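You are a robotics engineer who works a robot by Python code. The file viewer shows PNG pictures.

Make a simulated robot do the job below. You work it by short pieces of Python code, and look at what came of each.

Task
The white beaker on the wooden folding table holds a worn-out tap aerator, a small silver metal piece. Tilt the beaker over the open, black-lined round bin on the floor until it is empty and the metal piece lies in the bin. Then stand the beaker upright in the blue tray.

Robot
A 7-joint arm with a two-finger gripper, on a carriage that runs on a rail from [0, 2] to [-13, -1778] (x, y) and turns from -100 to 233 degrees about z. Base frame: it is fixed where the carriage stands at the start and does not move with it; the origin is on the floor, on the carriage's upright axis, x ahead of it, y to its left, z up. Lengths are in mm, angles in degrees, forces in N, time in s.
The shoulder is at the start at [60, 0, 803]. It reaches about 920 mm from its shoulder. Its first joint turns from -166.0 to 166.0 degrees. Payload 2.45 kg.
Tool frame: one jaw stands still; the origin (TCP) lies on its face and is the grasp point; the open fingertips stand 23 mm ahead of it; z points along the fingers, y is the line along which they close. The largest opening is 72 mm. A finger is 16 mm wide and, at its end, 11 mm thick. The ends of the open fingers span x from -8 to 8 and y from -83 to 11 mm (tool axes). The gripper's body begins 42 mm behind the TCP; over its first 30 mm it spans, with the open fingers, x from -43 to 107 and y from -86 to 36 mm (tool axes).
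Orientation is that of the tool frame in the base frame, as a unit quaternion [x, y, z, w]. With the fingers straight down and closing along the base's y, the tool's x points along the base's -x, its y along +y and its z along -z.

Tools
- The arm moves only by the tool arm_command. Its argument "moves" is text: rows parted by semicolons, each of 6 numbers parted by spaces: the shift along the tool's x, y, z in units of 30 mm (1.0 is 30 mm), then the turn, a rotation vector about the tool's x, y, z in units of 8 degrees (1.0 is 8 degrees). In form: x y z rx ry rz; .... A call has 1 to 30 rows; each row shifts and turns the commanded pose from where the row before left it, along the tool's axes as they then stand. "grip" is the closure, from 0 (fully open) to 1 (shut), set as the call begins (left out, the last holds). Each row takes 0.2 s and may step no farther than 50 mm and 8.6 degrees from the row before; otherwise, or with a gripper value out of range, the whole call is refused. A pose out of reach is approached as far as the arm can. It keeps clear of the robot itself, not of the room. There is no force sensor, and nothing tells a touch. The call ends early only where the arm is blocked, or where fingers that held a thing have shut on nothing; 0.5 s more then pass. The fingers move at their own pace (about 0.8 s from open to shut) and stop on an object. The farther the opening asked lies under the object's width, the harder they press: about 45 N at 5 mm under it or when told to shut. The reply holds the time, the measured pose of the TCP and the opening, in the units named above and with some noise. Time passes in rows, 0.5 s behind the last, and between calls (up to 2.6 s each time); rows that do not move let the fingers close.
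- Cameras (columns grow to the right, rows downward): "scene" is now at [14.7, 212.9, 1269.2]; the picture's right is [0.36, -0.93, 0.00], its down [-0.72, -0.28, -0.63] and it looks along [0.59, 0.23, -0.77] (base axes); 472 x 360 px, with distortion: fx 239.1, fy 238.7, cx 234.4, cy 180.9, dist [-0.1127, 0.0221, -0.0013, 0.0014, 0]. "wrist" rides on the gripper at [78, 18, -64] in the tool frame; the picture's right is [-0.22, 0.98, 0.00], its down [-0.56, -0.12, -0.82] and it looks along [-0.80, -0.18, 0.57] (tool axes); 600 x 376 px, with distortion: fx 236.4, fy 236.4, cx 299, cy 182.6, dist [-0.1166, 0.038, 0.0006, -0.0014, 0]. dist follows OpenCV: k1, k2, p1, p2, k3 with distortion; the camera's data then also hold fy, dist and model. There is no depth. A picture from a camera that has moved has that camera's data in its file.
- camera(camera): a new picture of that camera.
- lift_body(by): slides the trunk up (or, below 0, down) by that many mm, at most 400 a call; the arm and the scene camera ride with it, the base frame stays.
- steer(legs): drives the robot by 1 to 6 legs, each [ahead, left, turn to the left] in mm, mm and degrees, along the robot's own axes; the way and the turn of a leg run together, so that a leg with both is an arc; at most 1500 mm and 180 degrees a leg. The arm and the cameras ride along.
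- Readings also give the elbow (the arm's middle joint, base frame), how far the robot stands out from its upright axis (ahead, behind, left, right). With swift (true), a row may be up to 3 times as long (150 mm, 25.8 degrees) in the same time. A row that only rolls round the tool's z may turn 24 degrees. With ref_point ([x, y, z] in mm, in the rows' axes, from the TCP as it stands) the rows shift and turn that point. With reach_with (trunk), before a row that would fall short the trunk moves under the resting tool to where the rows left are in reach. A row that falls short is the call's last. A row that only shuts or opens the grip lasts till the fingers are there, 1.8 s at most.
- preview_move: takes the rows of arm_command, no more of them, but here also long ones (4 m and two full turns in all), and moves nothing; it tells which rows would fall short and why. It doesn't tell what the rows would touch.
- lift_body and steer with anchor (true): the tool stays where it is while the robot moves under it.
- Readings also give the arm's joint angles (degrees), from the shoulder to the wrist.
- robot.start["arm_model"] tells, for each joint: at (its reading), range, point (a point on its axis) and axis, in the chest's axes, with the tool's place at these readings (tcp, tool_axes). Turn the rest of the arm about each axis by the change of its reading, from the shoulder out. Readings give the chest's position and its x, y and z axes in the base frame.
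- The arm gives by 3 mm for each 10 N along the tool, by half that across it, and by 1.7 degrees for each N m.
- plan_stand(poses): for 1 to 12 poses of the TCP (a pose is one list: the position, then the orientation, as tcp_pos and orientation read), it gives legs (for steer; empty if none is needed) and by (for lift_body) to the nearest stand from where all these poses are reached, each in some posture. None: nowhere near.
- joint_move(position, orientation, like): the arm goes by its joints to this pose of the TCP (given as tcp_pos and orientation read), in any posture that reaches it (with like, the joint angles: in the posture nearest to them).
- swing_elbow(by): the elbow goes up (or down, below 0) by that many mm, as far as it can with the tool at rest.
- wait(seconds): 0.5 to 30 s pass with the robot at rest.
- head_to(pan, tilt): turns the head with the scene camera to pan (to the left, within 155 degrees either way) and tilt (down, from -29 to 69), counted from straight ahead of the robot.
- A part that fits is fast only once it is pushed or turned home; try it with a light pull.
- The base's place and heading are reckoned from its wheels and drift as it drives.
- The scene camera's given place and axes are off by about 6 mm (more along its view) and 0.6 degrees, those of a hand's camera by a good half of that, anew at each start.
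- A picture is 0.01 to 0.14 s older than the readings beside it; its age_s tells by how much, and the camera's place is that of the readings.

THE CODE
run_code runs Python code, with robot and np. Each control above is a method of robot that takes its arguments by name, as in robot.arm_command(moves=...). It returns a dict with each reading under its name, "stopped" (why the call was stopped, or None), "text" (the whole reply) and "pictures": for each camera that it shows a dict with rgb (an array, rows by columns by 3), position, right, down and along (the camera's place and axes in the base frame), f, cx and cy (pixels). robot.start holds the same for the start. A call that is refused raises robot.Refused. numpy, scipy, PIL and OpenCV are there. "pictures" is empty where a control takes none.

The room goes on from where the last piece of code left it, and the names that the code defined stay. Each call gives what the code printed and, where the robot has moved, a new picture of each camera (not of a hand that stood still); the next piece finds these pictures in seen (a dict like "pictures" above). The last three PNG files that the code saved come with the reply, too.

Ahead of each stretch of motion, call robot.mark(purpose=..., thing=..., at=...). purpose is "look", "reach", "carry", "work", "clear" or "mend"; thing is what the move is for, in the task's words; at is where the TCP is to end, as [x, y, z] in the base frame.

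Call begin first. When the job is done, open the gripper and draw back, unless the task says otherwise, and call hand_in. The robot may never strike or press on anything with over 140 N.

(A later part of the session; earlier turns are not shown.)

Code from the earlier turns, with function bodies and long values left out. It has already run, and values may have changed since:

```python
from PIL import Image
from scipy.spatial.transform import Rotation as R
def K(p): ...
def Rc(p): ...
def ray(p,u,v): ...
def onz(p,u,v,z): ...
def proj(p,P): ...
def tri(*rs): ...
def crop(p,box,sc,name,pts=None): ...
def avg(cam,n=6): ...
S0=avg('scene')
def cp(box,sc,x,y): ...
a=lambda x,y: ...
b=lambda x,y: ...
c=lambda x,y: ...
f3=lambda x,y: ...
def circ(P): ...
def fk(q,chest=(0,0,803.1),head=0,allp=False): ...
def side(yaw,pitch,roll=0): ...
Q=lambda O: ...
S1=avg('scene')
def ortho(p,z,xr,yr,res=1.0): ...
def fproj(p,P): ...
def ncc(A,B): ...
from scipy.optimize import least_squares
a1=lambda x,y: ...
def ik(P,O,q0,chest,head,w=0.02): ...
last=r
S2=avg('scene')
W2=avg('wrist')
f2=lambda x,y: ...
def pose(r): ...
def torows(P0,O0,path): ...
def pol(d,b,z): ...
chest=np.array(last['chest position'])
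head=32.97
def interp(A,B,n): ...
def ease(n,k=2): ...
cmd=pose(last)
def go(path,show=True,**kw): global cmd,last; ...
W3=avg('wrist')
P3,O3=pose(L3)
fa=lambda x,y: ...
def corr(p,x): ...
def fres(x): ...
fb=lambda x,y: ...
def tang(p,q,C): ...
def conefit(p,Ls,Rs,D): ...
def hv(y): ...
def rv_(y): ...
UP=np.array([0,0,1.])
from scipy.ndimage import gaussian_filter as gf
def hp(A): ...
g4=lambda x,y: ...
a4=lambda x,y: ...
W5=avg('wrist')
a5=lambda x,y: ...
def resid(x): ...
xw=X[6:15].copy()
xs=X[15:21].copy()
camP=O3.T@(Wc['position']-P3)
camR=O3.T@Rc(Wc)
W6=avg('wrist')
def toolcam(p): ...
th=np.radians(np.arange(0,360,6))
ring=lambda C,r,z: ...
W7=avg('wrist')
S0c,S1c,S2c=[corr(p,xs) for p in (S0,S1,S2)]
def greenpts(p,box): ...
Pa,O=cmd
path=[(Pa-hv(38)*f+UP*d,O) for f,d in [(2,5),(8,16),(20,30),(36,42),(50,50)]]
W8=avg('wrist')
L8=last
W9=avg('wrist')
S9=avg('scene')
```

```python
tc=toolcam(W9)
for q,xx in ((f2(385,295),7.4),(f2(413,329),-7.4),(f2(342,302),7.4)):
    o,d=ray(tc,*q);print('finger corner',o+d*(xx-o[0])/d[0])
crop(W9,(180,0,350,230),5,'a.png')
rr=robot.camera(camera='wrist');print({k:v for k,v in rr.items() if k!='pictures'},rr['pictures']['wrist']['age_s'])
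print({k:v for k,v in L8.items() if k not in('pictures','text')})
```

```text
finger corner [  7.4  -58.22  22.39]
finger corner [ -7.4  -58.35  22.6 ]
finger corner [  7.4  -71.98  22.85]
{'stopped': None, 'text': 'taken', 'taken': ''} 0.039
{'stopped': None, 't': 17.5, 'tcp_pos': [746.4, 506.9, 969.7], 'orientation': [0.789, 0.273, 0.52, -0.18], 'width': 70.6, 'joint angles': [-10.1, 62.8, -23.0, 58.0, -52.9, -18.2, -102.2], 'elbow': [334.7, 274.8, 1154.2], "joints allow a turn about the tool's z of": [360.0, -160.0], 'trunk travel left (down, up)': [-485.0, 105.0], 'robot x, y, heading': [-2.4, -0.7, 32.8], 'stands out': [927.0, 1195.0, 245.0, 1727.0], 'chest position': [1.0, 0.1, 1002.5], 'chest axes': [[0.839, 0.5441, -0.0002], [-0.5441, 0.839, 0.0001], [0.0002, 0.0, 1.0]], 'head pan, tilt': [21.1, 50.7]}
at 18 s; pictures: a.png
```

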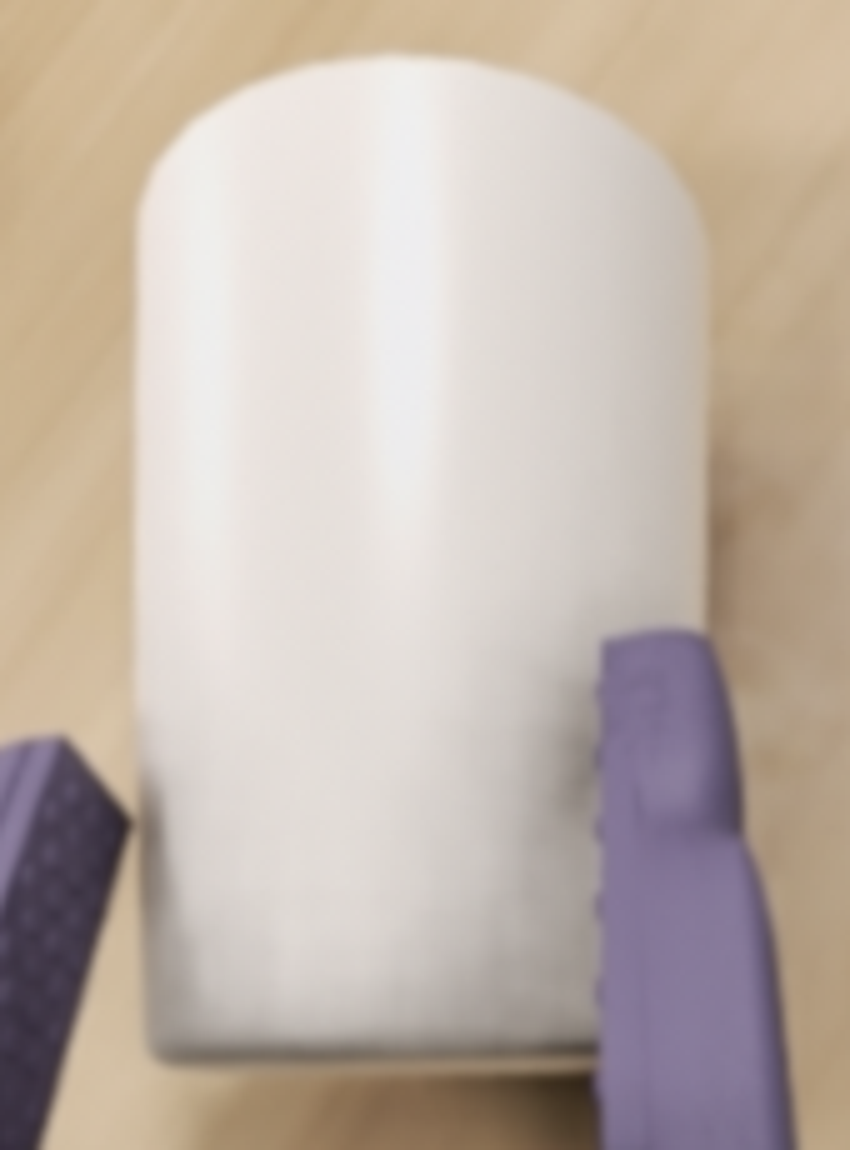

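```python
h9=lambda x,y:cp((180,0),5,x,y)
def wcam(p,P,O):
    q=dict(p);q['position']=P+O@camP;q['right'],q['down'],q['along']=(O@camR).T;return q
RB,RR,HH=34.5,40.4,108.5
def cupres(p,B,ax,sides=(),base=(),rim=()):
    out=[]
    for q in sides:
        o,d=ray(p,*q);n=np.cross(d,ax);dist=abs((B-o)@n)/np.linalg.norm(n)
        t=np.linalg.lstsq(np.c_[d,-ax],B-o,rcond=None)[0][1];out.append(dist-(RB+(RR-RB)*t/HH))
    e1=np.cross(ax,[0.3,0.5,0.8]);e1/=np.linalg.norm(e1);e2=np.cross(ax,e1);tt=np.radians(np.arange(0,360,.25))
    for qs,h,r in((base,0,RB),(rim,HH,RR)):
        Pp=B+ax*h+r*(np.outer(np.cos(tt),e1)+np.outer(np.sin(tt),e2))
        for q in qs:
            o,d=ray(p,*q);out.append(np.linalg.norm(np.cross(Pp-o,d),axis=1).min())
    return np.array(out)
axv=lambda y,e:hv(y)*np.cos(np.radians(e))+UP*np.sin(np.radians(e))
P8,O8=pose(L8);p9=wcam(W9,P8,O8)
sd9=[h9(*q) for q in [(137,250),(135,450),(137,650),(143,950),(709,280),(710,450),(708,600)]]
rm9=[h9(*q) for q in [(150,180),(200,118),(290,70),(400,53),(520,70),(620,120),(690,195)]]
bs9=[h9(*q) for q in [(175,1064),(300,1063),(450,1060),(580,1056)]]
s=least_squares(lambda x:cupres(p9,x[:3],axv(*x[3:]),sd9,bs9,rm9),[730,540,935,45,3],diff_step=1e-4,x_scale=1);print(s.x,s.fun)
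B9=s.x[:3];ax9=axv(*s.x[3:])
for v in [(-7.4,0,23),(-7.4,-58.3,23),(7.4,0,23),(7.4,-58.3,23),(-7.4,0,0),(-7.4,-58.3,0)]:
    w=P8+O8@np.array(v)-B9;h=w@ax9;print(v,'h',round(h,1),'gap',round(np.linalg.norm(w-h*ax9)-(RB+(RR-RB)*h/HH),1))
def rings(B,ax):
    e1=np.cross(ax,[0.3,0.5,0.8]);e1/=np.linalg.norm(e1);e2=np.cross(ax,e1)
    return np.vstack([B+ax*h+r*(np.outer(np.cos(th),e1)+np.outer(np.sin(th),e2)) for h,r in((0,RB),(HH,RR))])
crop(S9,(300,60,440,170),9,'c.png',fproj(corr(S9,xs),rings(B9,ax9)))
print('mouth',B9+ax9*HH)
```

```text
[719.8  525.85 929.42  34.75   2.52] [-0.32 -0.13 -0.18 -0.04 -0.08 -0.16 -0.54  0.52  0.08  0.18  0.11  0.25  0.1   0.16  0.28  0.31  0.07  0.06]
(-7.4, 0, 23) h 30.3 gap 1.4
(-7.4, -58.3, 23) h 26.8 gap 0.9
(7.4, 0, 23) h 36.7 gap 10.3
(7.4, -58.3, 23) h 33.2 gap 10.3
(-7.4, 0, 0) h 9.6 gap 10.3
(-7.4, -58.3, 0) h 6.1 gap 8.2
mouth [808.86 587.64 934.18]
at 18 s; pictures: c.png
```

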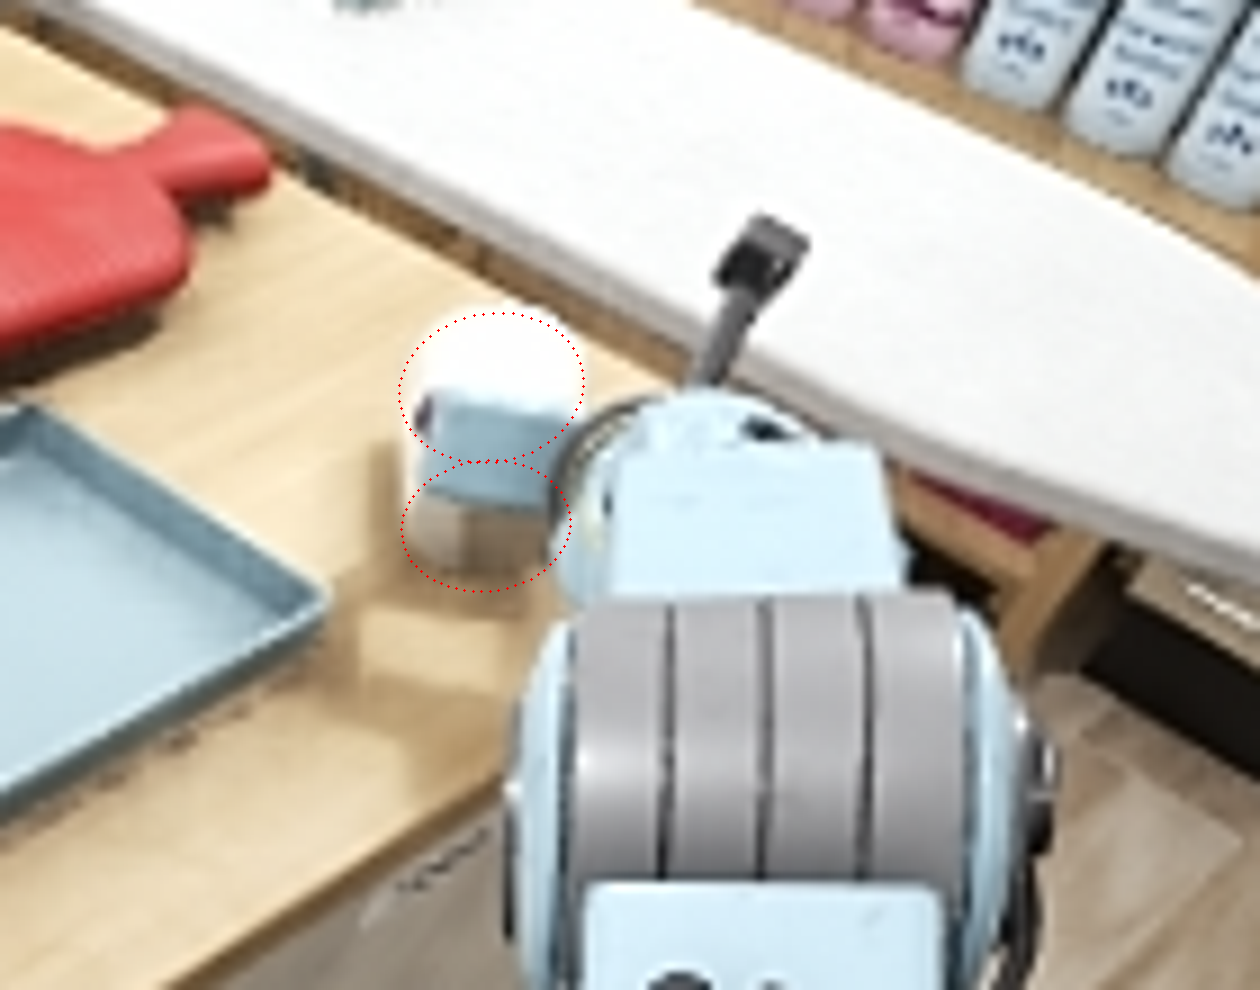

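```python
nomP=np.array([77.0,17.9,-64.0]);nomR=O3.T@Rc(W3)
def toolfrom(W):
    O=Rc(W)@nomR.T;u,_,vt=np.linalg.svd(O);O=u@vt;return W['position']-O@nomP,O
for n,W in (('5',W5),('6',W6),('7',W7),('8',W8),('9',W9)):
    P,O=toolfrom(W);print(n,P,np.degrees(R.from_matrix(cmd[1].T@O).as_rotvec()))
print(cmd[0])
g=np.clip((W9['rgb']-120)*2.2,0,255);crop(g,(150,0,400,120),5,'a.png')
```

```text
5 [768.45 521.73 924.  ] [ 0.03 -0.02 -0.01]
6 [784.89 538.49 921.67] [ 0.18 -0.3  -0.07]
7 [786.16 539.26 920.89] [ 0.15 -0.4  -0.17]
8 [745.89 508.04 972.56] [ 0.21 -0.16  0.  ]
9 [745.89 508.04 972.56] [ 0.21 -0.16  0.  ]
[746.55 507.69 970.  ]
at 18 s; pictures: a.png
```

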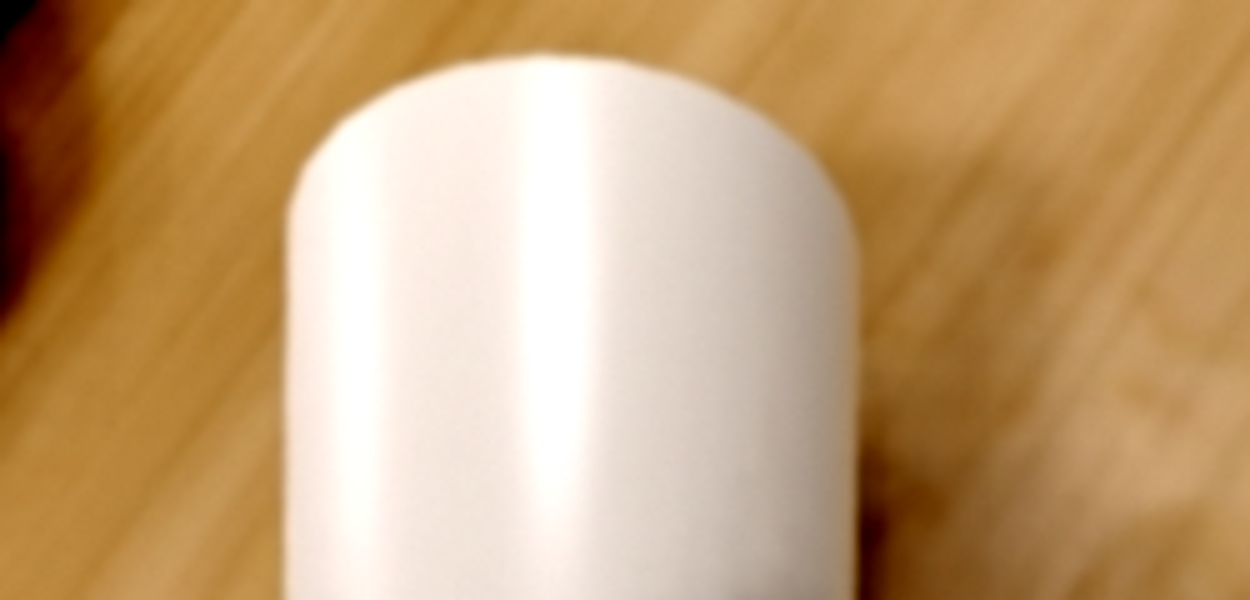

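```python
RB,RR,HH=34.2,40.1,108
P9,O9=toolfrom(W9);p9=wcam(W9,P9,O9)
s=least_squares(lambda x:np.r_[cupres(p9,x[:3],axv(*x[3:]),sd9,bs9,rm9),(x[4]-3.1)*2],[720,526,935,35,3],diff_step=1e-4,x_scale=1);print(s.x,s.fun)
B9=s.x[:3].copy();yaw9=s.x[3]
print('scene yaw check',[np.round(fproj(corr(S9,xs),B9+axv(yaw9,3.1)*HH)[0],1)],cp((300,60),9,495,385))
# beaker in the tool frame for the new grasp
Og=side(yaw9,45);Xc=np.r_[B9[:2],934.2]+axv(yaw9,3.1)*12
Pg=Xc-Og@np.array([0,-36.15,4]);print('grasp',Pg)
axT=Og.T@axv(yaw9,3.1);BT=np.array([0,-34.3,4])-axT*12
dnT=Og.T@axv(yaw9,3.1-90);lipT=BT+axT*HH+dnT*RR;heelT=BT+dnT*RB
def at(pt,W,O): return (np.array(W,float)-O@pt,O)
def sim(path,start=None,n=6):
    q=np.array(last['joint angles']);prev=start or cmd
    for i,po in enumerate(path):
        mx=0;em=0
        for P,O in interp(prev,po,n):
            q2,e=ik(P,O,q,chest,head);mx=max(mx,np.abs(q2-q).max());q=q2;em=max(em,e)
        prev=po;pts=fk(q,chest,head,True)[2]
        print(i,po[0].round(),q.round(),'err',round(em,1),'dq',round(mx),'elbow',pts[3].round(),'wrist',pts[5].round())
BIN=np.array([422,105,290.])
heel=Pg+Og@heelT
for yb in (95,):
    path=[(Pg,Og),at(heelT,heel+UP*3,side(yaw9,20)),at(heelT,heel+UP*70-hv(35)*50,side(yaw9,8)),at(lipT,[660,300,1050],side(45,8)),at(lipT,[540,150,750],side(70,12)),at(lipT,BIN+[0,-20,170],side(yb,25)),at(lipT,BIN+[0,-20,40],side(yb,45)),at(lipT,BIN+[0,-20,20],side(yb,70)),at(lipT,BIN+[0,-20,15],side(yb,100)),
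      at(lipT,[500,110,600],side(60,60)),at(lipT,[640,200,1000],side(25,45)),at(heelT,[420,610,1000],side(0,45)),at(heelT,[420,610,903],side(0,45))]
    Pl,Ol=path[-1];Xl=Pl+Ol@np.array([0,-34.3,4])
    path+=[at(np.array([0,-36,10]),Xl,side(0,110)),at(np.array([0,-36,10]),[480,615,980],side(10,60)),at(np.array([0,-36,10]),[560,620,916],side(15,23))]
    print(robot.preview_move(moves=torows(*cmd,path))['text']);sim(path)
```

```text
[719.   526.96 932.62  34.45   3.06] [-0.28 -0.1  -0.15 -0.   -0.2  -0.15 -0.42  0.43  0.02  0.09  0.09  0.28  0.13  0.19  0.33  0.35  0.04  0.16 -0.08]
scene yaw check [array([354.1, 101.9])] (354.5, 102.27777777777777)
grasp [747.   502.33 937.68]
every row is in reach
0 [747. 502. 938.] [ -14.   73.  -47.   39. -105.  -43.  -15.] err 0.0 dq 23 elbow [ 343.  300. 1098.] wrist [ 641.  430. 1066.]
1 [733. 493. 940.] [-24.  71. -52.  67. -25. -33. -95.] err 0.0 dq 24 elbow [ 290.  343. 1113.] wrist [ 593.  397. 1002.]
2 [ 686.  460. 1004.] [ -33.   66.  -60.   87.    0.  -51. -105.] err 0.0 dq 6 elbow [ 235.  364. 1151.] wrist [ 538.  358. 1030.]
3 [ 611.  203. 1019.] [ -12.   48.  -55.  120.   -6. -104. -102.] err 0.0 dq 10 elbow [ 295.  235. 1258.] wrist [ 484.   76. 1045.]
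4 [536.  40. 727.] [  26.   81.  -35.  104.  -11. -147. -112.] err 0.0 dq 11 elbow [ 457.   59. 1032.] wrist [ 475. -127.  764.]
5 [466. -19. 461.] [  32.  118.  -47.   62.  -22. -133. -125.] err 0.0 dq 10 elbow [397.   9. 788.] wrist [ 480. -183.  538.]
6 [465. -12. 368.] [  36.  118.  -31.   55.  -61.  -85. -149.] err 0.0 dq 8 elbow [392.  -8. 782.] wrist [ 476. -140.  496.]
7 [463.  13. 387.] [  15.  111.  -36.   79.  -51.  -65. -160.] err 0.0 dq 5 elbow [409. 123. 829.] wrist [468. -49. 557.]
8 [459.  61. 409.] [ -10.  110.  -40.   88.  -59.  -39. -147.] err 0.0 dq 5 elbow [341. 268. 838.] wrist [456.  93. 588.]
9 [486.  17. 662.] [  18.   72.  -35.  119.  -46.  -74. -148.] err 0.0 dq 8 elbow [ 439.  116. 1094.] wrist [440. -62. 820.]
10 [ 563.  126. 1038.] [ -9.  22. -45. 121. -75. -33. -96.] err 0.0 dq 14 elbow [ 198.  129. 1370.] wrist [ 447.   72. 1166.]
11 [ 427.  576. 1038.] [ -45.   42.  -21.   77.  -51.   54. -108.] err 0.0 dq 16 elbow [ 129.  321. 1279.] wrist [ 299.  576. 1166.]
12 [427. 576. 941.] [-46.  49. -23.  83. -52.  43. -95.] err 0.0 dq 2 elbow [ 130.  354. 1239.] wrist [ 299.  576. 1069.]
13 [434. 574. 947.] [ -14.   63.   12.   41.  -29.  108. -162.] err 0.0 dq 16 elbow [ 303.  313. 1156.] wrist [ 496.  574. 1118.]
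14 [481. 579. 989.] [ -26.   47.   -2.   69.  -42.   54. -131.] err 0.0 dq 9 elbow [ 220.  306. 1252.] wrist [ 392.  563. 1146.]
15 [560. 583. 920.] [-52.  73. -61.  79. -46.   1. -69.] err 0.0 dq 15 elbow [ 117.  421. 1105.] wrist [399. 540. 991.]
at 18 s; pictures: scene, wrist
```

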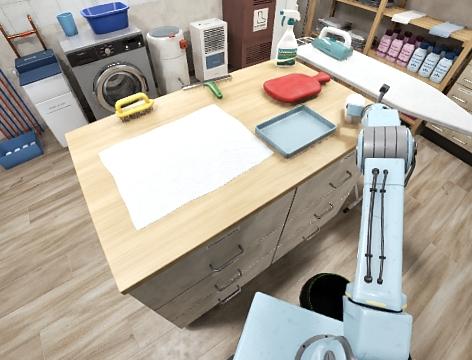

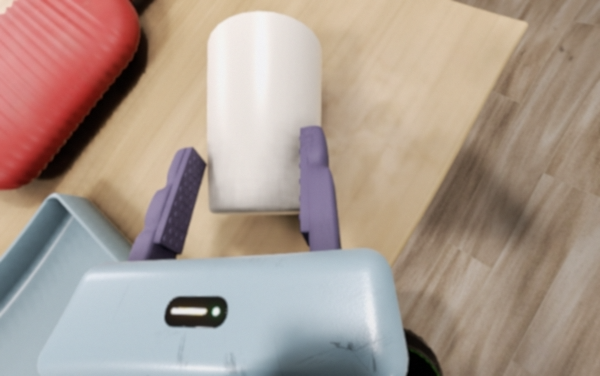

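```python
T=Pg+UP*31-hv(yaw9)*11
robot.mark(purpose='mend',thing='white beaker',at=T.round().tolist())
Pa=cmd[0]
path=[(Pa+(T-Pa)*t,side(38+(yaw9-38)*t,23+22*t)) for t in ease(5,1)]
for P,O in path:
    o=[]
    for v in [(-7.4,0,23),(-7.4,-72.3,23)]:
        w=P+O@np.array(v)-np.r_[B9[:2],934.2];ax=axv(yaw9,3.1);h=w@ax;o+=[h,np.linalg.norm(w-h*ax)-(RB+(RR-RB)*h/HH)]
    print(np.array(o))
r=go(path,grip=0)
W10=avg('wrist');L10=last
crop(W10,(0,0,600,376),2,'b.png');crop(W10,(130,0,370,230),5,'a.png')
```

```text
[28.57 -0.09 24.65  9.17]
[23.39  0.77 20.59  7.4 ]
[18.08  1.77 16.4   5.74]
[12.63  2.9  12.07  4.22]
[9.87 3.5  9.87 3.5 ]
t: 19.4
tcp_pos: [736.7, 495.6, 970.9]
orientation: [0.882, 0.275, 0.366, -0.112]
width: 72.0
joint angles: [-13.6, 67.3, -41.0, 43.3, -112.8, -41.8, -15.3]
elbow: [333.8, 293.8, 1134.4]
joints allow a turn about the tool's z of: [190.0, -170.0]
trunk travel left (down, up): [-485.0, 105.0]
robot x, y, heading: [-2.4, -0.7, 32.8]
stands out: [917.0, 1195.0, 245.0, 1727.0]
chest position: [0.7, 0.2, 1002.5]
chest axes: [[0.839, 0.5442, 0.0], [-0.5442, 0.839, -0.0001], [-0.0001, 0.0001, 1.0]]
head pan, tilt: [21.1, 50.7]
stopped None err [-1.22 -0.51  2.22] [-0.08  0.01 -0.22]
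at 20 s; pictures: scene, wrist, b.png, a.png
```

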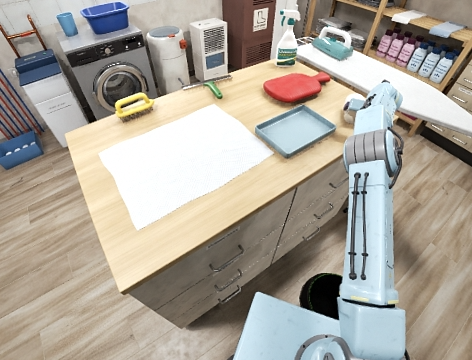

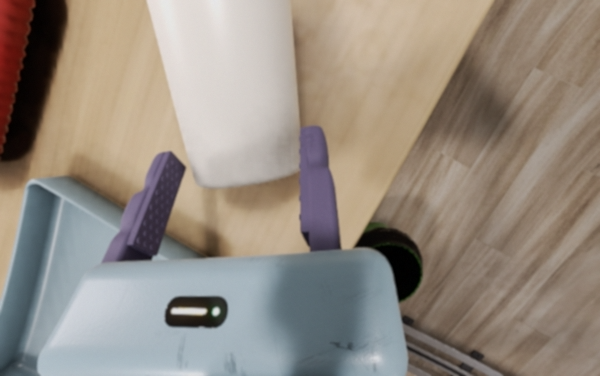

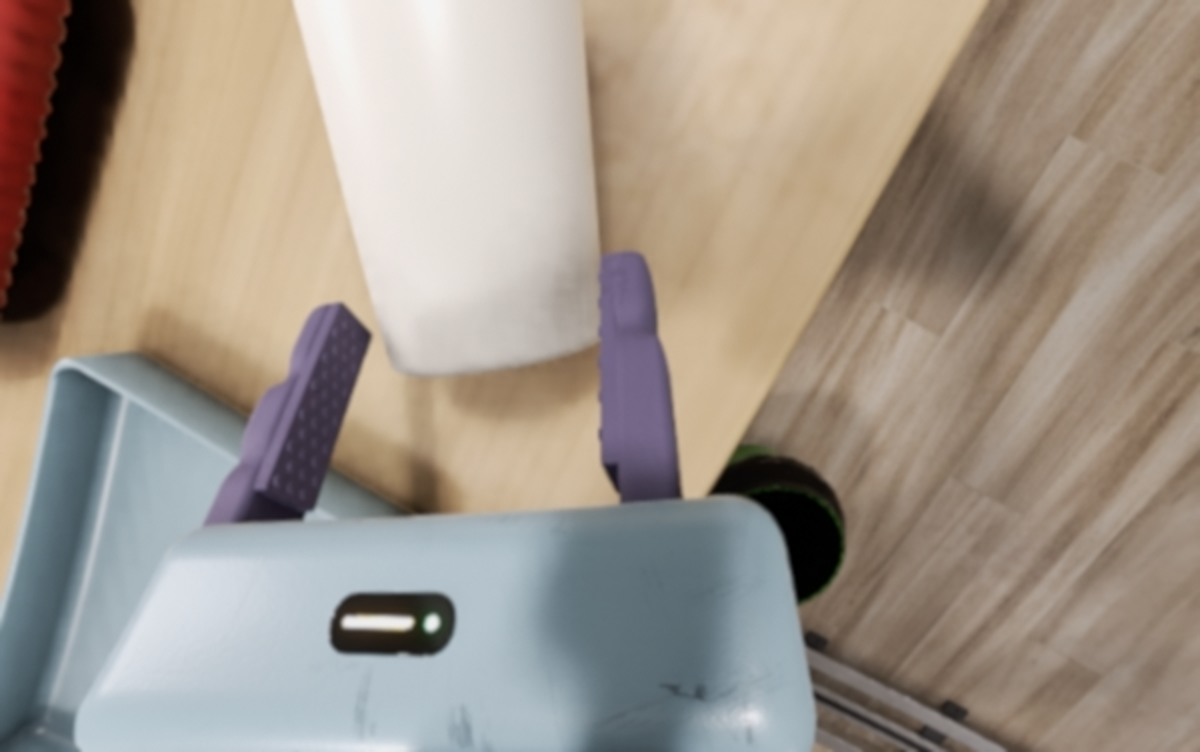

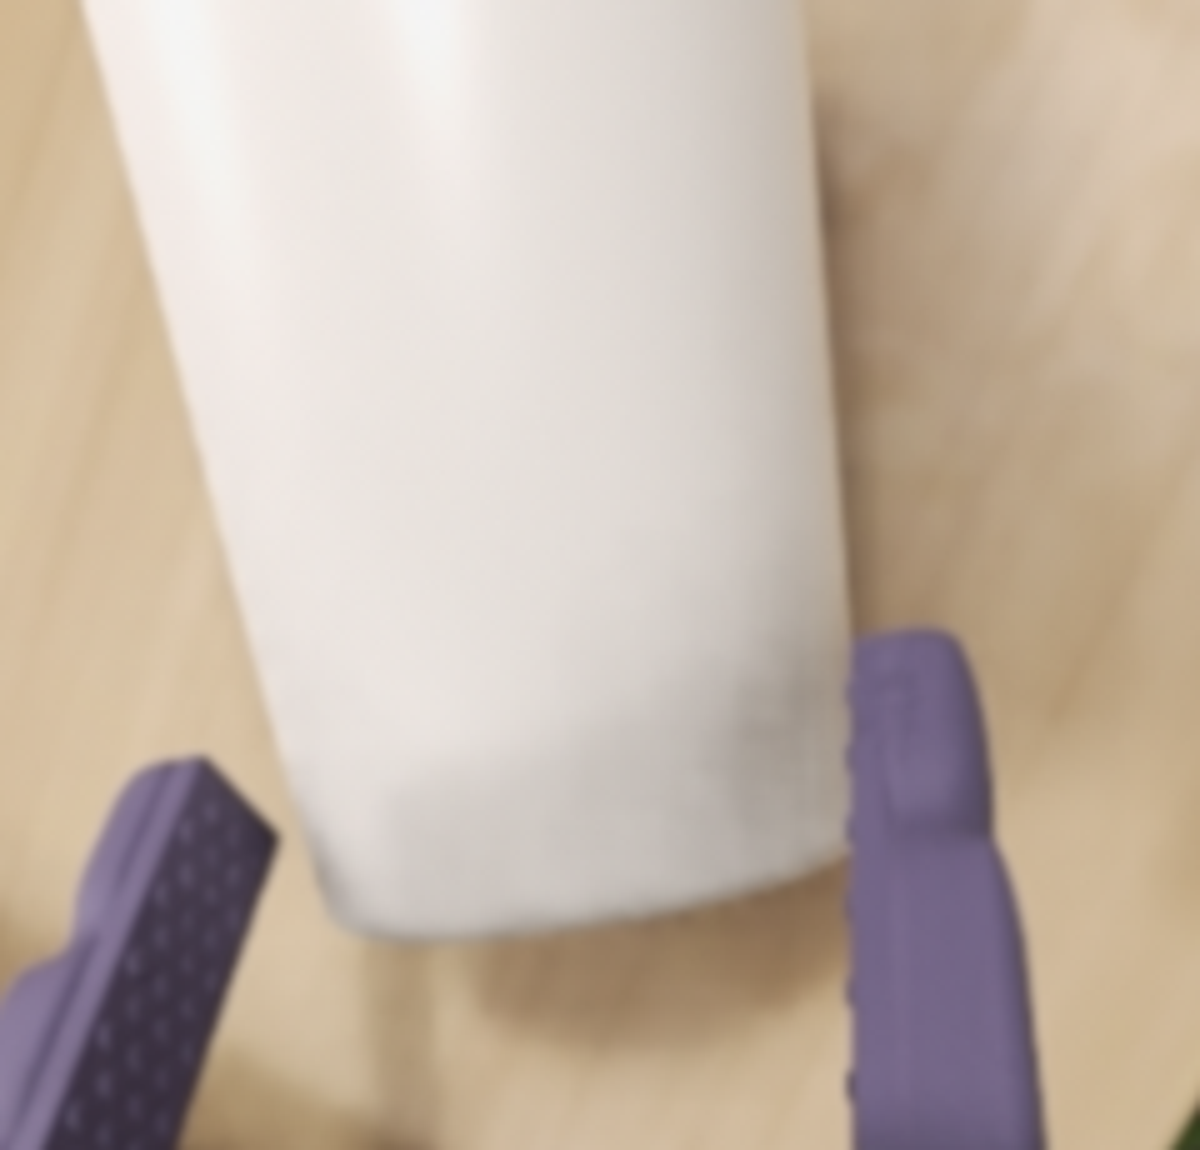

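```python
h10=lambda x,y:cp((130,0),5,x,y)
def snap(p,pts,n=4):
    # move each rough outline point to the strongest colour edge nearby
    im=p['rgb'];ch=gf(im[...,2]-im[...,0],0.7);gy,gx=np.gradient(ch);out=[]
    from scipy.ndimage import map_coordinates as mc
    for u,v in pts:
        g=np.array([mc(gf(gx,2),[[v],[u]],order=1)[0],mc(gf(gy,2),[[v],[u]],order=1)[0]]);g/=np.linalg.norm(g)
        t=np.arange(-n,n,.05);U=u+g[0]*t;V=v+g[1]*t;m=mc(gx,[V,U],order=3)*g[0]+mc(gy,[V,U],order=3)*g[1];i=m.argmax();out.append((U[i],V[i]))
    return out
sd10=[h10(*q) for q in [(86,20),(137,200),(203,450),(258,650),(310,840),(806,20),(817,200),(832,400),(850,600)]]
bs10=[h10(*q) for q in [(350,928),(420,941),(520,938),(640,920),(760,890),(830,865)]]
print(np.array(snap(W10,sd10,2))-sd10)
P10,O10=toolfrom(W10);print(P10,cmd[0]);p10=wcam(W10,P10,O10)
s=least_squares(lambda x:np.r_[cupres(p10,x[:3],axv(*x[3:]),sd10,bs10),(x[4]-3.1)*2],[720,526,935,35,3],diff_step=1e-4,x_scale=1);print(s.x,s.fun)
B10=s.x[:3];ax10=axv(*s.x[3:]);print(O10.T@(B10+ax10*15-P10),O10.T@ax10)
```

```text
[[ 0.   -0.  ]
 [-0.38  0.11]
 [-0.82  0.22]
 [-1.25  0.35]
 [-0.9   0.3 ]
 [-1.45  0.05]
 [-1.39  0.16]
 [-0.65  0.07]
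 [-1.45  0.06]]
[739.04 496.85 969.97] [737.92 496.11 968.68]
[716.02 529.43 928.01  33.21   3.23] [ 0.39  0.15  0.06 -0.1   0.02  0.37 -0.11 -0.3  -0.09  1.04  0.19  0.31  0.4   0.22  0.1   0.25]
[-18.74 -39.62  39.27] [0.75 0.02 0.67]
at 20 s; pictures: none, as the robot has not moved
```

```python
s=least_squares(lambda x:np.r_[cupres(p10,np.r_[x[:2],934.2],axv(x[2],3.1),sd10)+x[3],cupres(p10,np.r_[x[:2],934.2],axv(x[2],3.1),(),bs10[1:])],[720,526,35,0.5],diff_step=1e-4);print(s.x,s.fun)
B10=np.r_[s.x[:2],934.2];ax10=axv(s.x[2],3.1);off=O10.T@(B10+ax10*15-P10);print(off,O10.T@ax10)
dy=np.clip(off[1]+36.15,-2,2);yg=34.0
Pa=cmd[0];O=side(yg,45)
path=[(Pa+rv_(yg)*dy-UP*d+hv(yg)*f,O) for d,f in [(4,0),(9,0),(14,0),(19,1),(24,4),(28.5,8),(32,11)]]
robot.mark(purpose='mend',thing='white beaker',at=path[-1][0].round().tolist())
r=go(path,grip=0)
W11=avg('wrist');L11=last
P11,O11=toolfrom(W11);print(P11,cmd[0])
crop(W11,(0,0,600,376),2,'b.png',fproj(wcam(W11,P11,O11),rings(B10,ax10)[:60]))
```

```text
[717.91 527.95  33.27   1.37] [ 0.29  0.06 -0.04 -0.21 -0.1   0.4  -0.07 -0.26 -0.08  0.38  0.18  0.3   0.08  0.16]
[-13.89 -37.34  35.43] [0.74 0.02 0.67]
t: 21.7
tcp_pos: [746.9, 502.2, 937.8]
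orientation: [0.883, 0.27, 0.368, -0.11]
width: 72.0
joint angles: [-12.6, 71.6, -41.6, 39.1, -112.7, -40.7, -13.3]
elbow: [345.6, 293.8, 1104.8]
joints allow a turn about the tool's z of: [180.0, -170.0]
trunk travel left (down, up): [-485.0, 105.0]
robot x, y, heading: [-2.4, -0.7, 32.8]
stands out: [927.0, 1195.0, 245.0, 1727.0]
chest position: [0.8, 0.1, 1002.5]
chest axes: [[0.839, 0.5441, 0.0001], [-0.5441, 0.839, 0.0], [-0.0001, 0.0, 1.0]]
head pan, tilt: [21.1, 50.7]
stopped None err [ 0.52 -1.04  1.12] [-0.25  0.17 -0.11]
[747.99 502.42 937.4 ] [746.38 503.24 936.68]
at 22 s; pictures: scene, wrist, b.png
```

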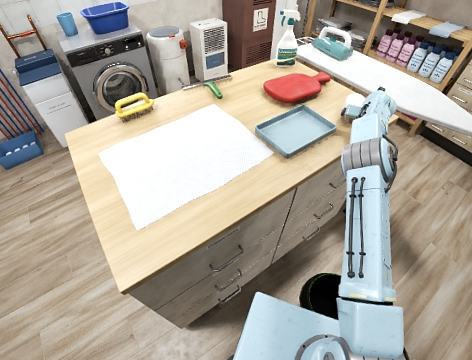

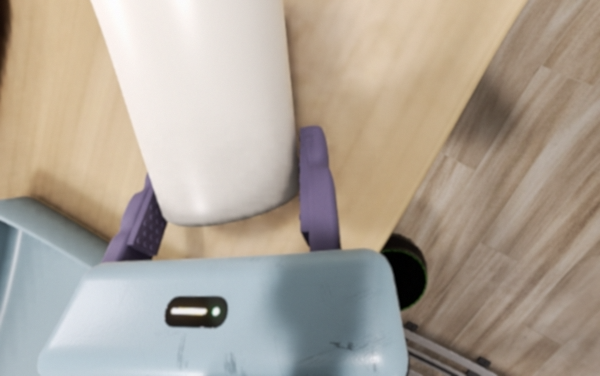

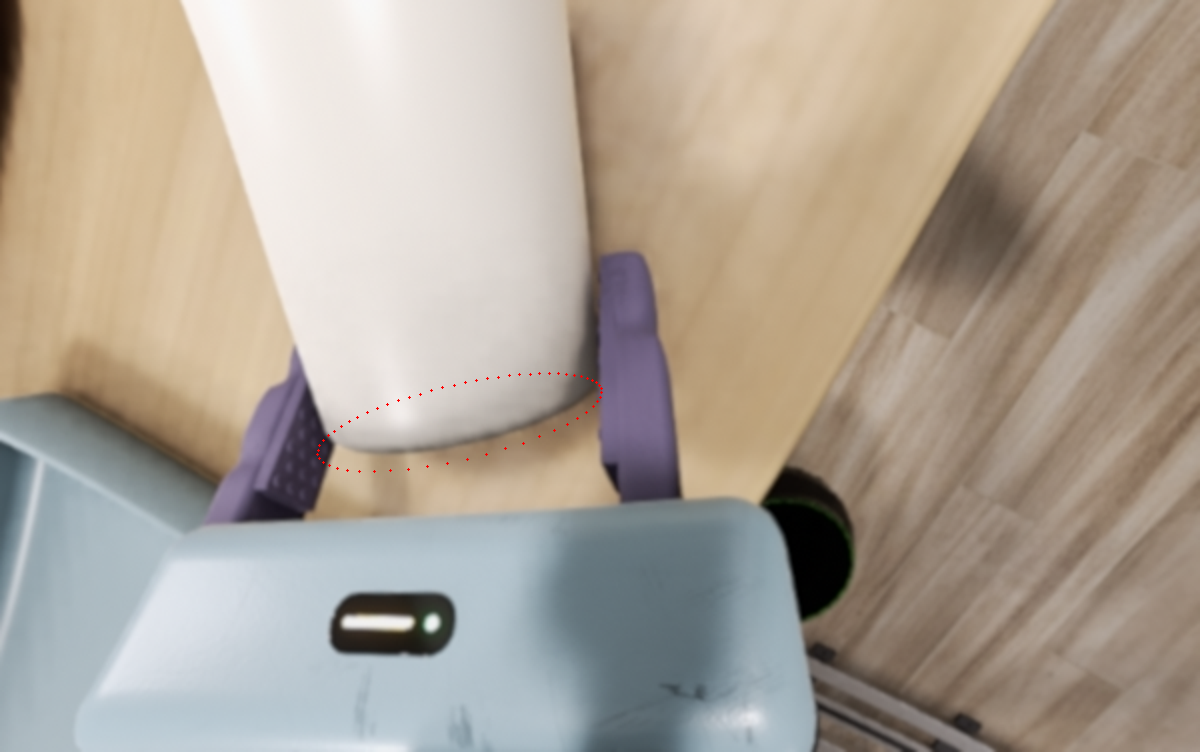

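```python
crop(W11,(70,0,330,240),5,'a.png')
im=W11['rgb'];ch=(im[...,2]/(im[...,0]+1));ch=np.clip((ch-0.5)/0.5,0,1)*255
crop(np.dstack([ch]*3),(70,0,330,240),5,'c.png')
sd11=[f2(*q) for q in [(184,10),(218,110),(250,210),(280,300),(315,395),(568,10),(577,110),(586,210),(593,300)]]
bs11=[f2(*q) for q in [(350,447),(390,452),(450,447),(510,432),(560,412),(590,393)]]
p11=wcam(W11,P11,O11)
for bias in (0,0.7,1.3):
    s=least_squares(lambda x:np.r_[cupres(p11,x[:3],axv(*x[3:]),sd11)+bias,cupres(p11,x[:3],axv(*x[3:]),(),bs11),(x[4]-3.1)*2],[720,526,935,35,3],diff_step=1e-4,x_scale=1);print(s.x,s.fun)
    print(O11.T@(s.x[:3]-P11),O11.T@axv(*s.x[3:]))
```

```text
[719.6  529.41 929.9   33.18   3.23] [ 0.14  0.29  0.25 -0.   -0.6   0.21  0.1   0.02 -0.31  0.63  0.05  0.47  0.35  0.02  0.36  0.26]
[-11.13 -38.29  -0.8 ] [0.74 0.02 0.67]
[720.85 528.92 932.2   33.19   3.23] [ 0.14  0.3   0.26  0.02 -0.56  0.23  0.12  0.03 -0.3   0.71  0.08  0.53  0.41  0.03  0.45  0.26]
[ -8.96 -37.17  -1.87] [0.74 0.02 0.67]
[721.9  528.54 934.19  33.14   3.23] [ 0.16  0.3   0.25  0.   -0.58  0.2   0.11  0.05 -0.26  0.76  0.11  0.56  0.44  0.05  0.53  0.27]
[ -7.09 -36.26  -2.81] [0.74 0.02 0.67]
at 22 s; pictures: a.png, c.png
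```

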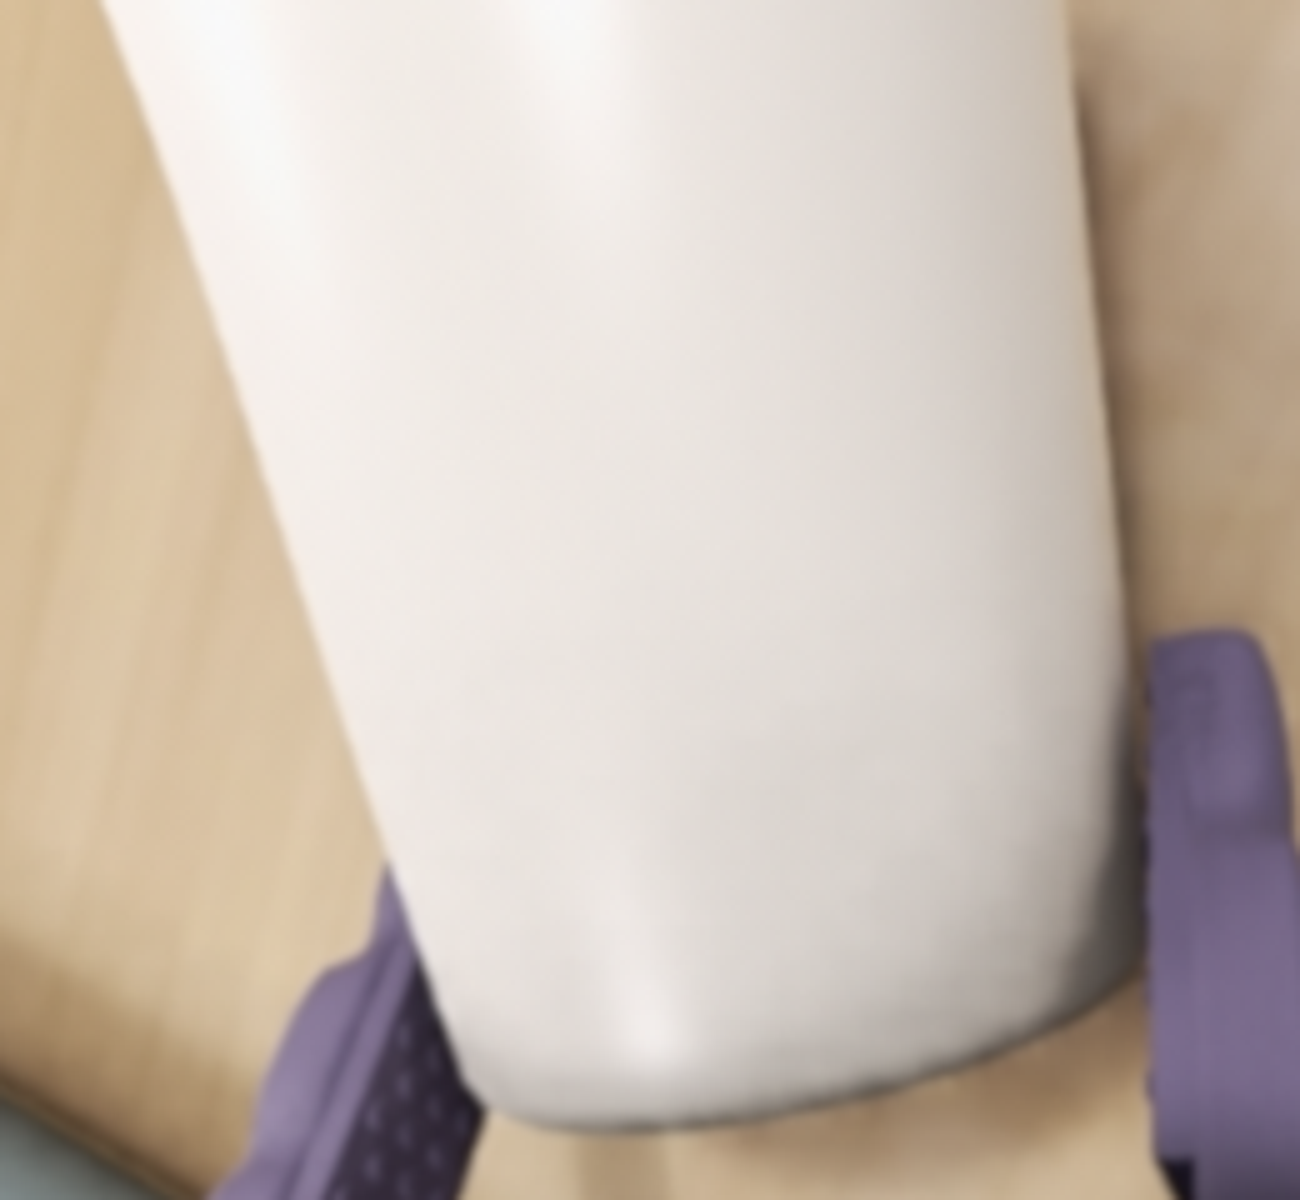

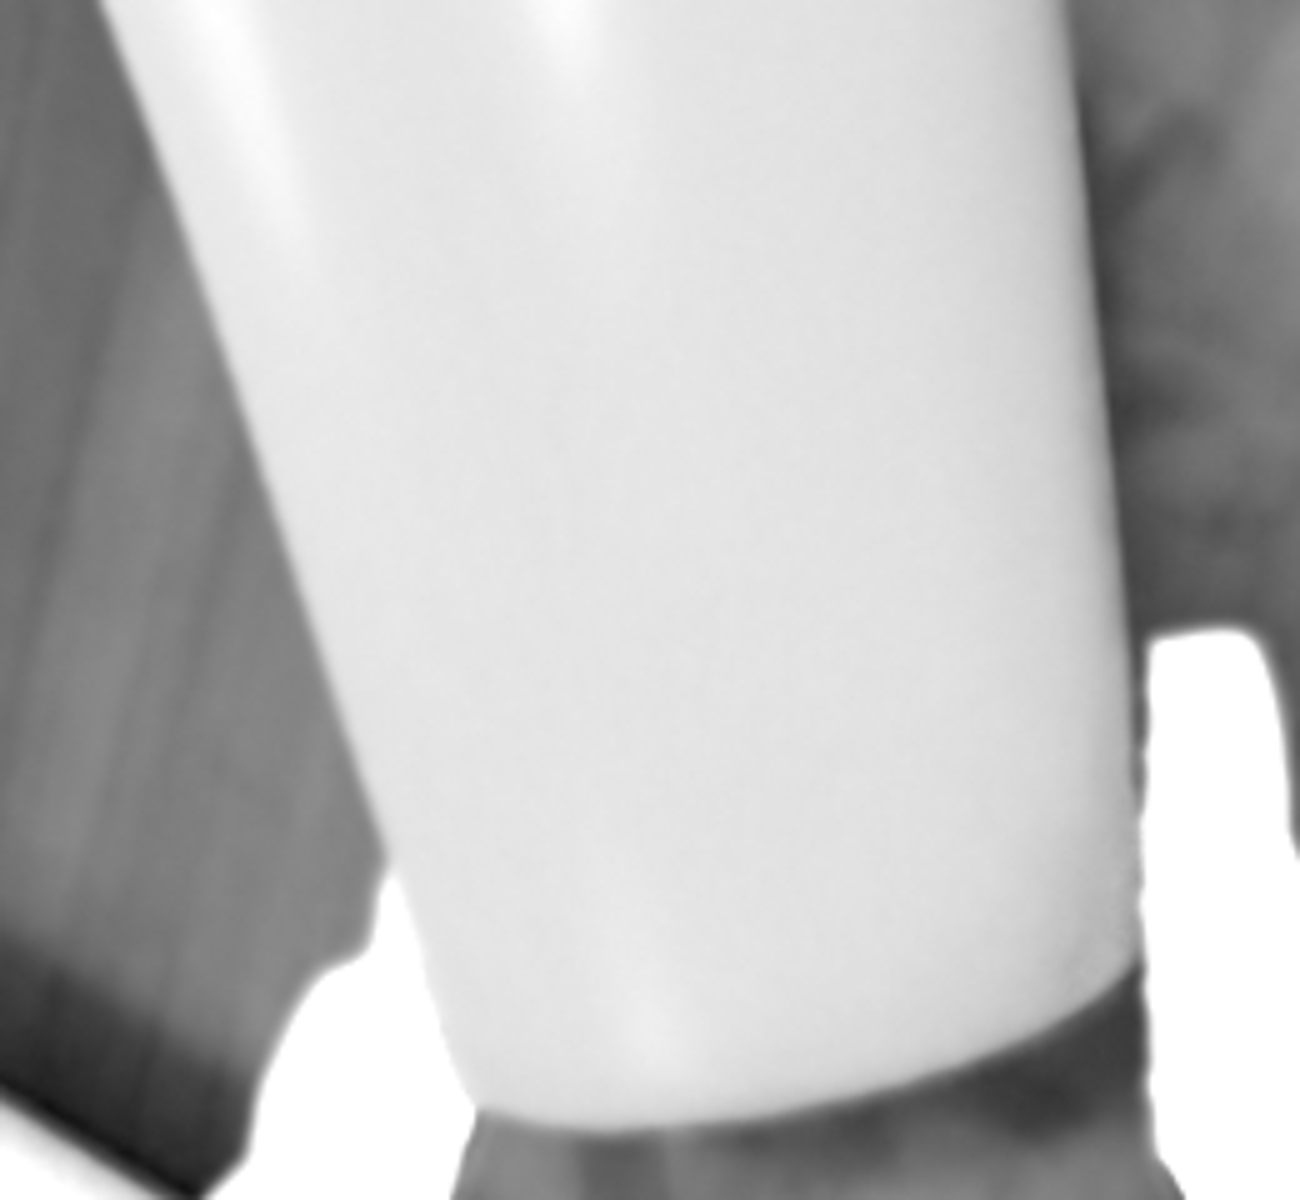

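```python
Pa=cmd[0];O=side(33.4,45)
path=[(Pa+hv(33.4)*f+UP*u,O) for f,u in [(3,.7),(6,1.4),(9,2)]]
robot.mark(purpose='mend',thing='white beaker',at=path[-1][0].round().tolist())
r=go(path,show=False,grip=0)
r=go([cmd]*3,grip=1)
W12=avg('wrist');L12=last
P12,O12=toolfrom(W12);print(P12,cmd[0])
RB,RR=33.2,39.1
crop(W12,(0,0,600,376),2,'b.png',fproj(wcam(W12,P12,O12),rings(np.array([721.4,528.7,933.2]),axv(33.15,3.1))[:60]))
```

```text
stopped None err [-0.39 -0.9   0.72] [-0.11  0.15 -0.14]
t: 23.7
tcp_pos: [753.4, 507.3, 939.3]
orientation: [0.884, 0.267, 0.368, -0.11]
width: 69.8
joint angles: [-11.1, 74.1, -43.4, 32.5, -113.8, -44.0, -6.9]
elbow: [355.3, 289.6, 1085.2]
joints allow a turn about the tool's z of: [180.0, -170.0]
trunk travel left (down, up): [-485.0, 105.0]
robot x, y, heading: [-2.4, -0.7, 32.8]
stands out: [936.0, 1195.0, 245.0, 1727.0]
chest position: [0.8, 0.1, 1002.5]
chest axes: [[0.839, 0.5441, 0.0], [-0.5441, 0.839, 0.0], [0.0, 0.0, 1.0]]
head pan, tilt: [21.1, 50.7]
stopped None err [-0.49 -0.9   0.62] [ 0.03  0.17 -0.2 ]
[755.32 506.66 941.02] [753.89 508.2  938.68]
at 24 s; pictures: scene, wrist, b.png
```

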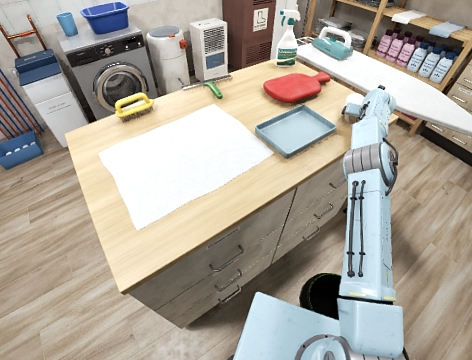

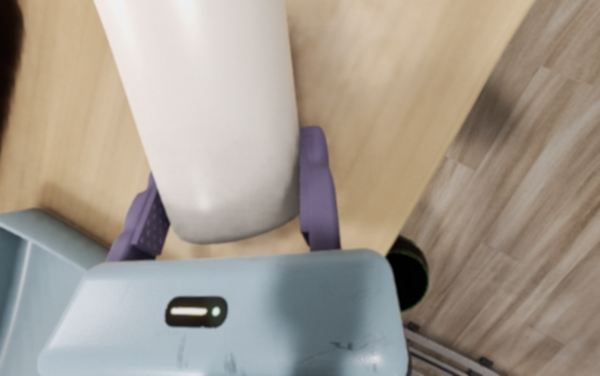

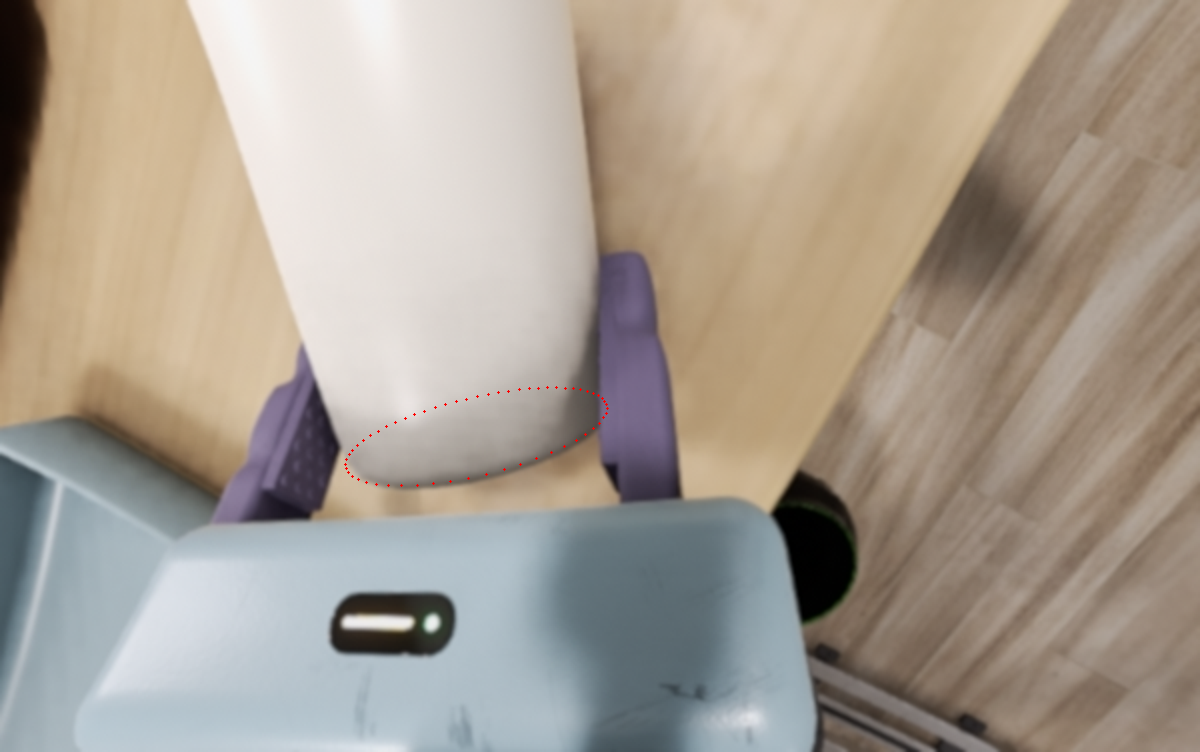

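```python
Pa,Oa=cmd
axT=Oa.T@axv(33.4,3.1);dnT=Oa.T@axv(33.4,3.1-90)
BT=O12.T@(np.array([721.4,528.7,933.2])-P12);BT[1]=-35;print(BT,axT)
lipT=BT+axT*HH+dnT*RR;heelT=BT+dnT*RB
heel=Pa+Oa@heelT;print(heel)
G2=cmd
path=[at(heelT,heel+UP*6*min(1,t*2),side(33.4,45-25*t)) for t in ease(7,2)]
robot.mark(purpose='mend',thing='white beaker',at=path[-1][0].round().tolist())
r=go(path,grip=1)
W13=avg('wrist');S13=avg('scene');L13=last
crop(W13,(0,0,600,376),2,'b.png',fproj(toolcam(W13),rings(BT,axT)));crop(S13,(300,60,440,170),9,'c.png')
```

```text
[-16.83 -35.    -5.97] [0.74 0.   0.67]
[722.66 529.53 897.85]
t: 26.0
tcp_pos: [738.6, 496.9, 946.8]
orientation: [0.784, 0.237, 0.55, -0.164]
width: 69.8
joint angles: [12.6, 64.2, 30.2, 64.4, -156.1, 23.4, -59.6]
elbow: [400.4, 183.4, 1146.1]
joints allow a turn about the tool's z of: [310.0, -130.0]
trunk travel left (down, up): [-485.0, 105.0]
robot x, y, heading: [-2.4, -0.7, 32.8]
stands out: [915.0, 1195.0, 245.0, 1727.0]
chest position: [-0.5, -1.3, 1001.0]
chest axes: [[0.839, 0.5441, 0.0], [-0.5441, 0.839, 0.0], [0.0, 0.0, 1.0]]
head pan, tilt: [21.1, 50.7]
stopped None err [ 0.23 -1.06 -0.11] [ 0.02  0.04 -0.22]
at 26 s; pictures: scene, wrist, b.png, c.png
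```

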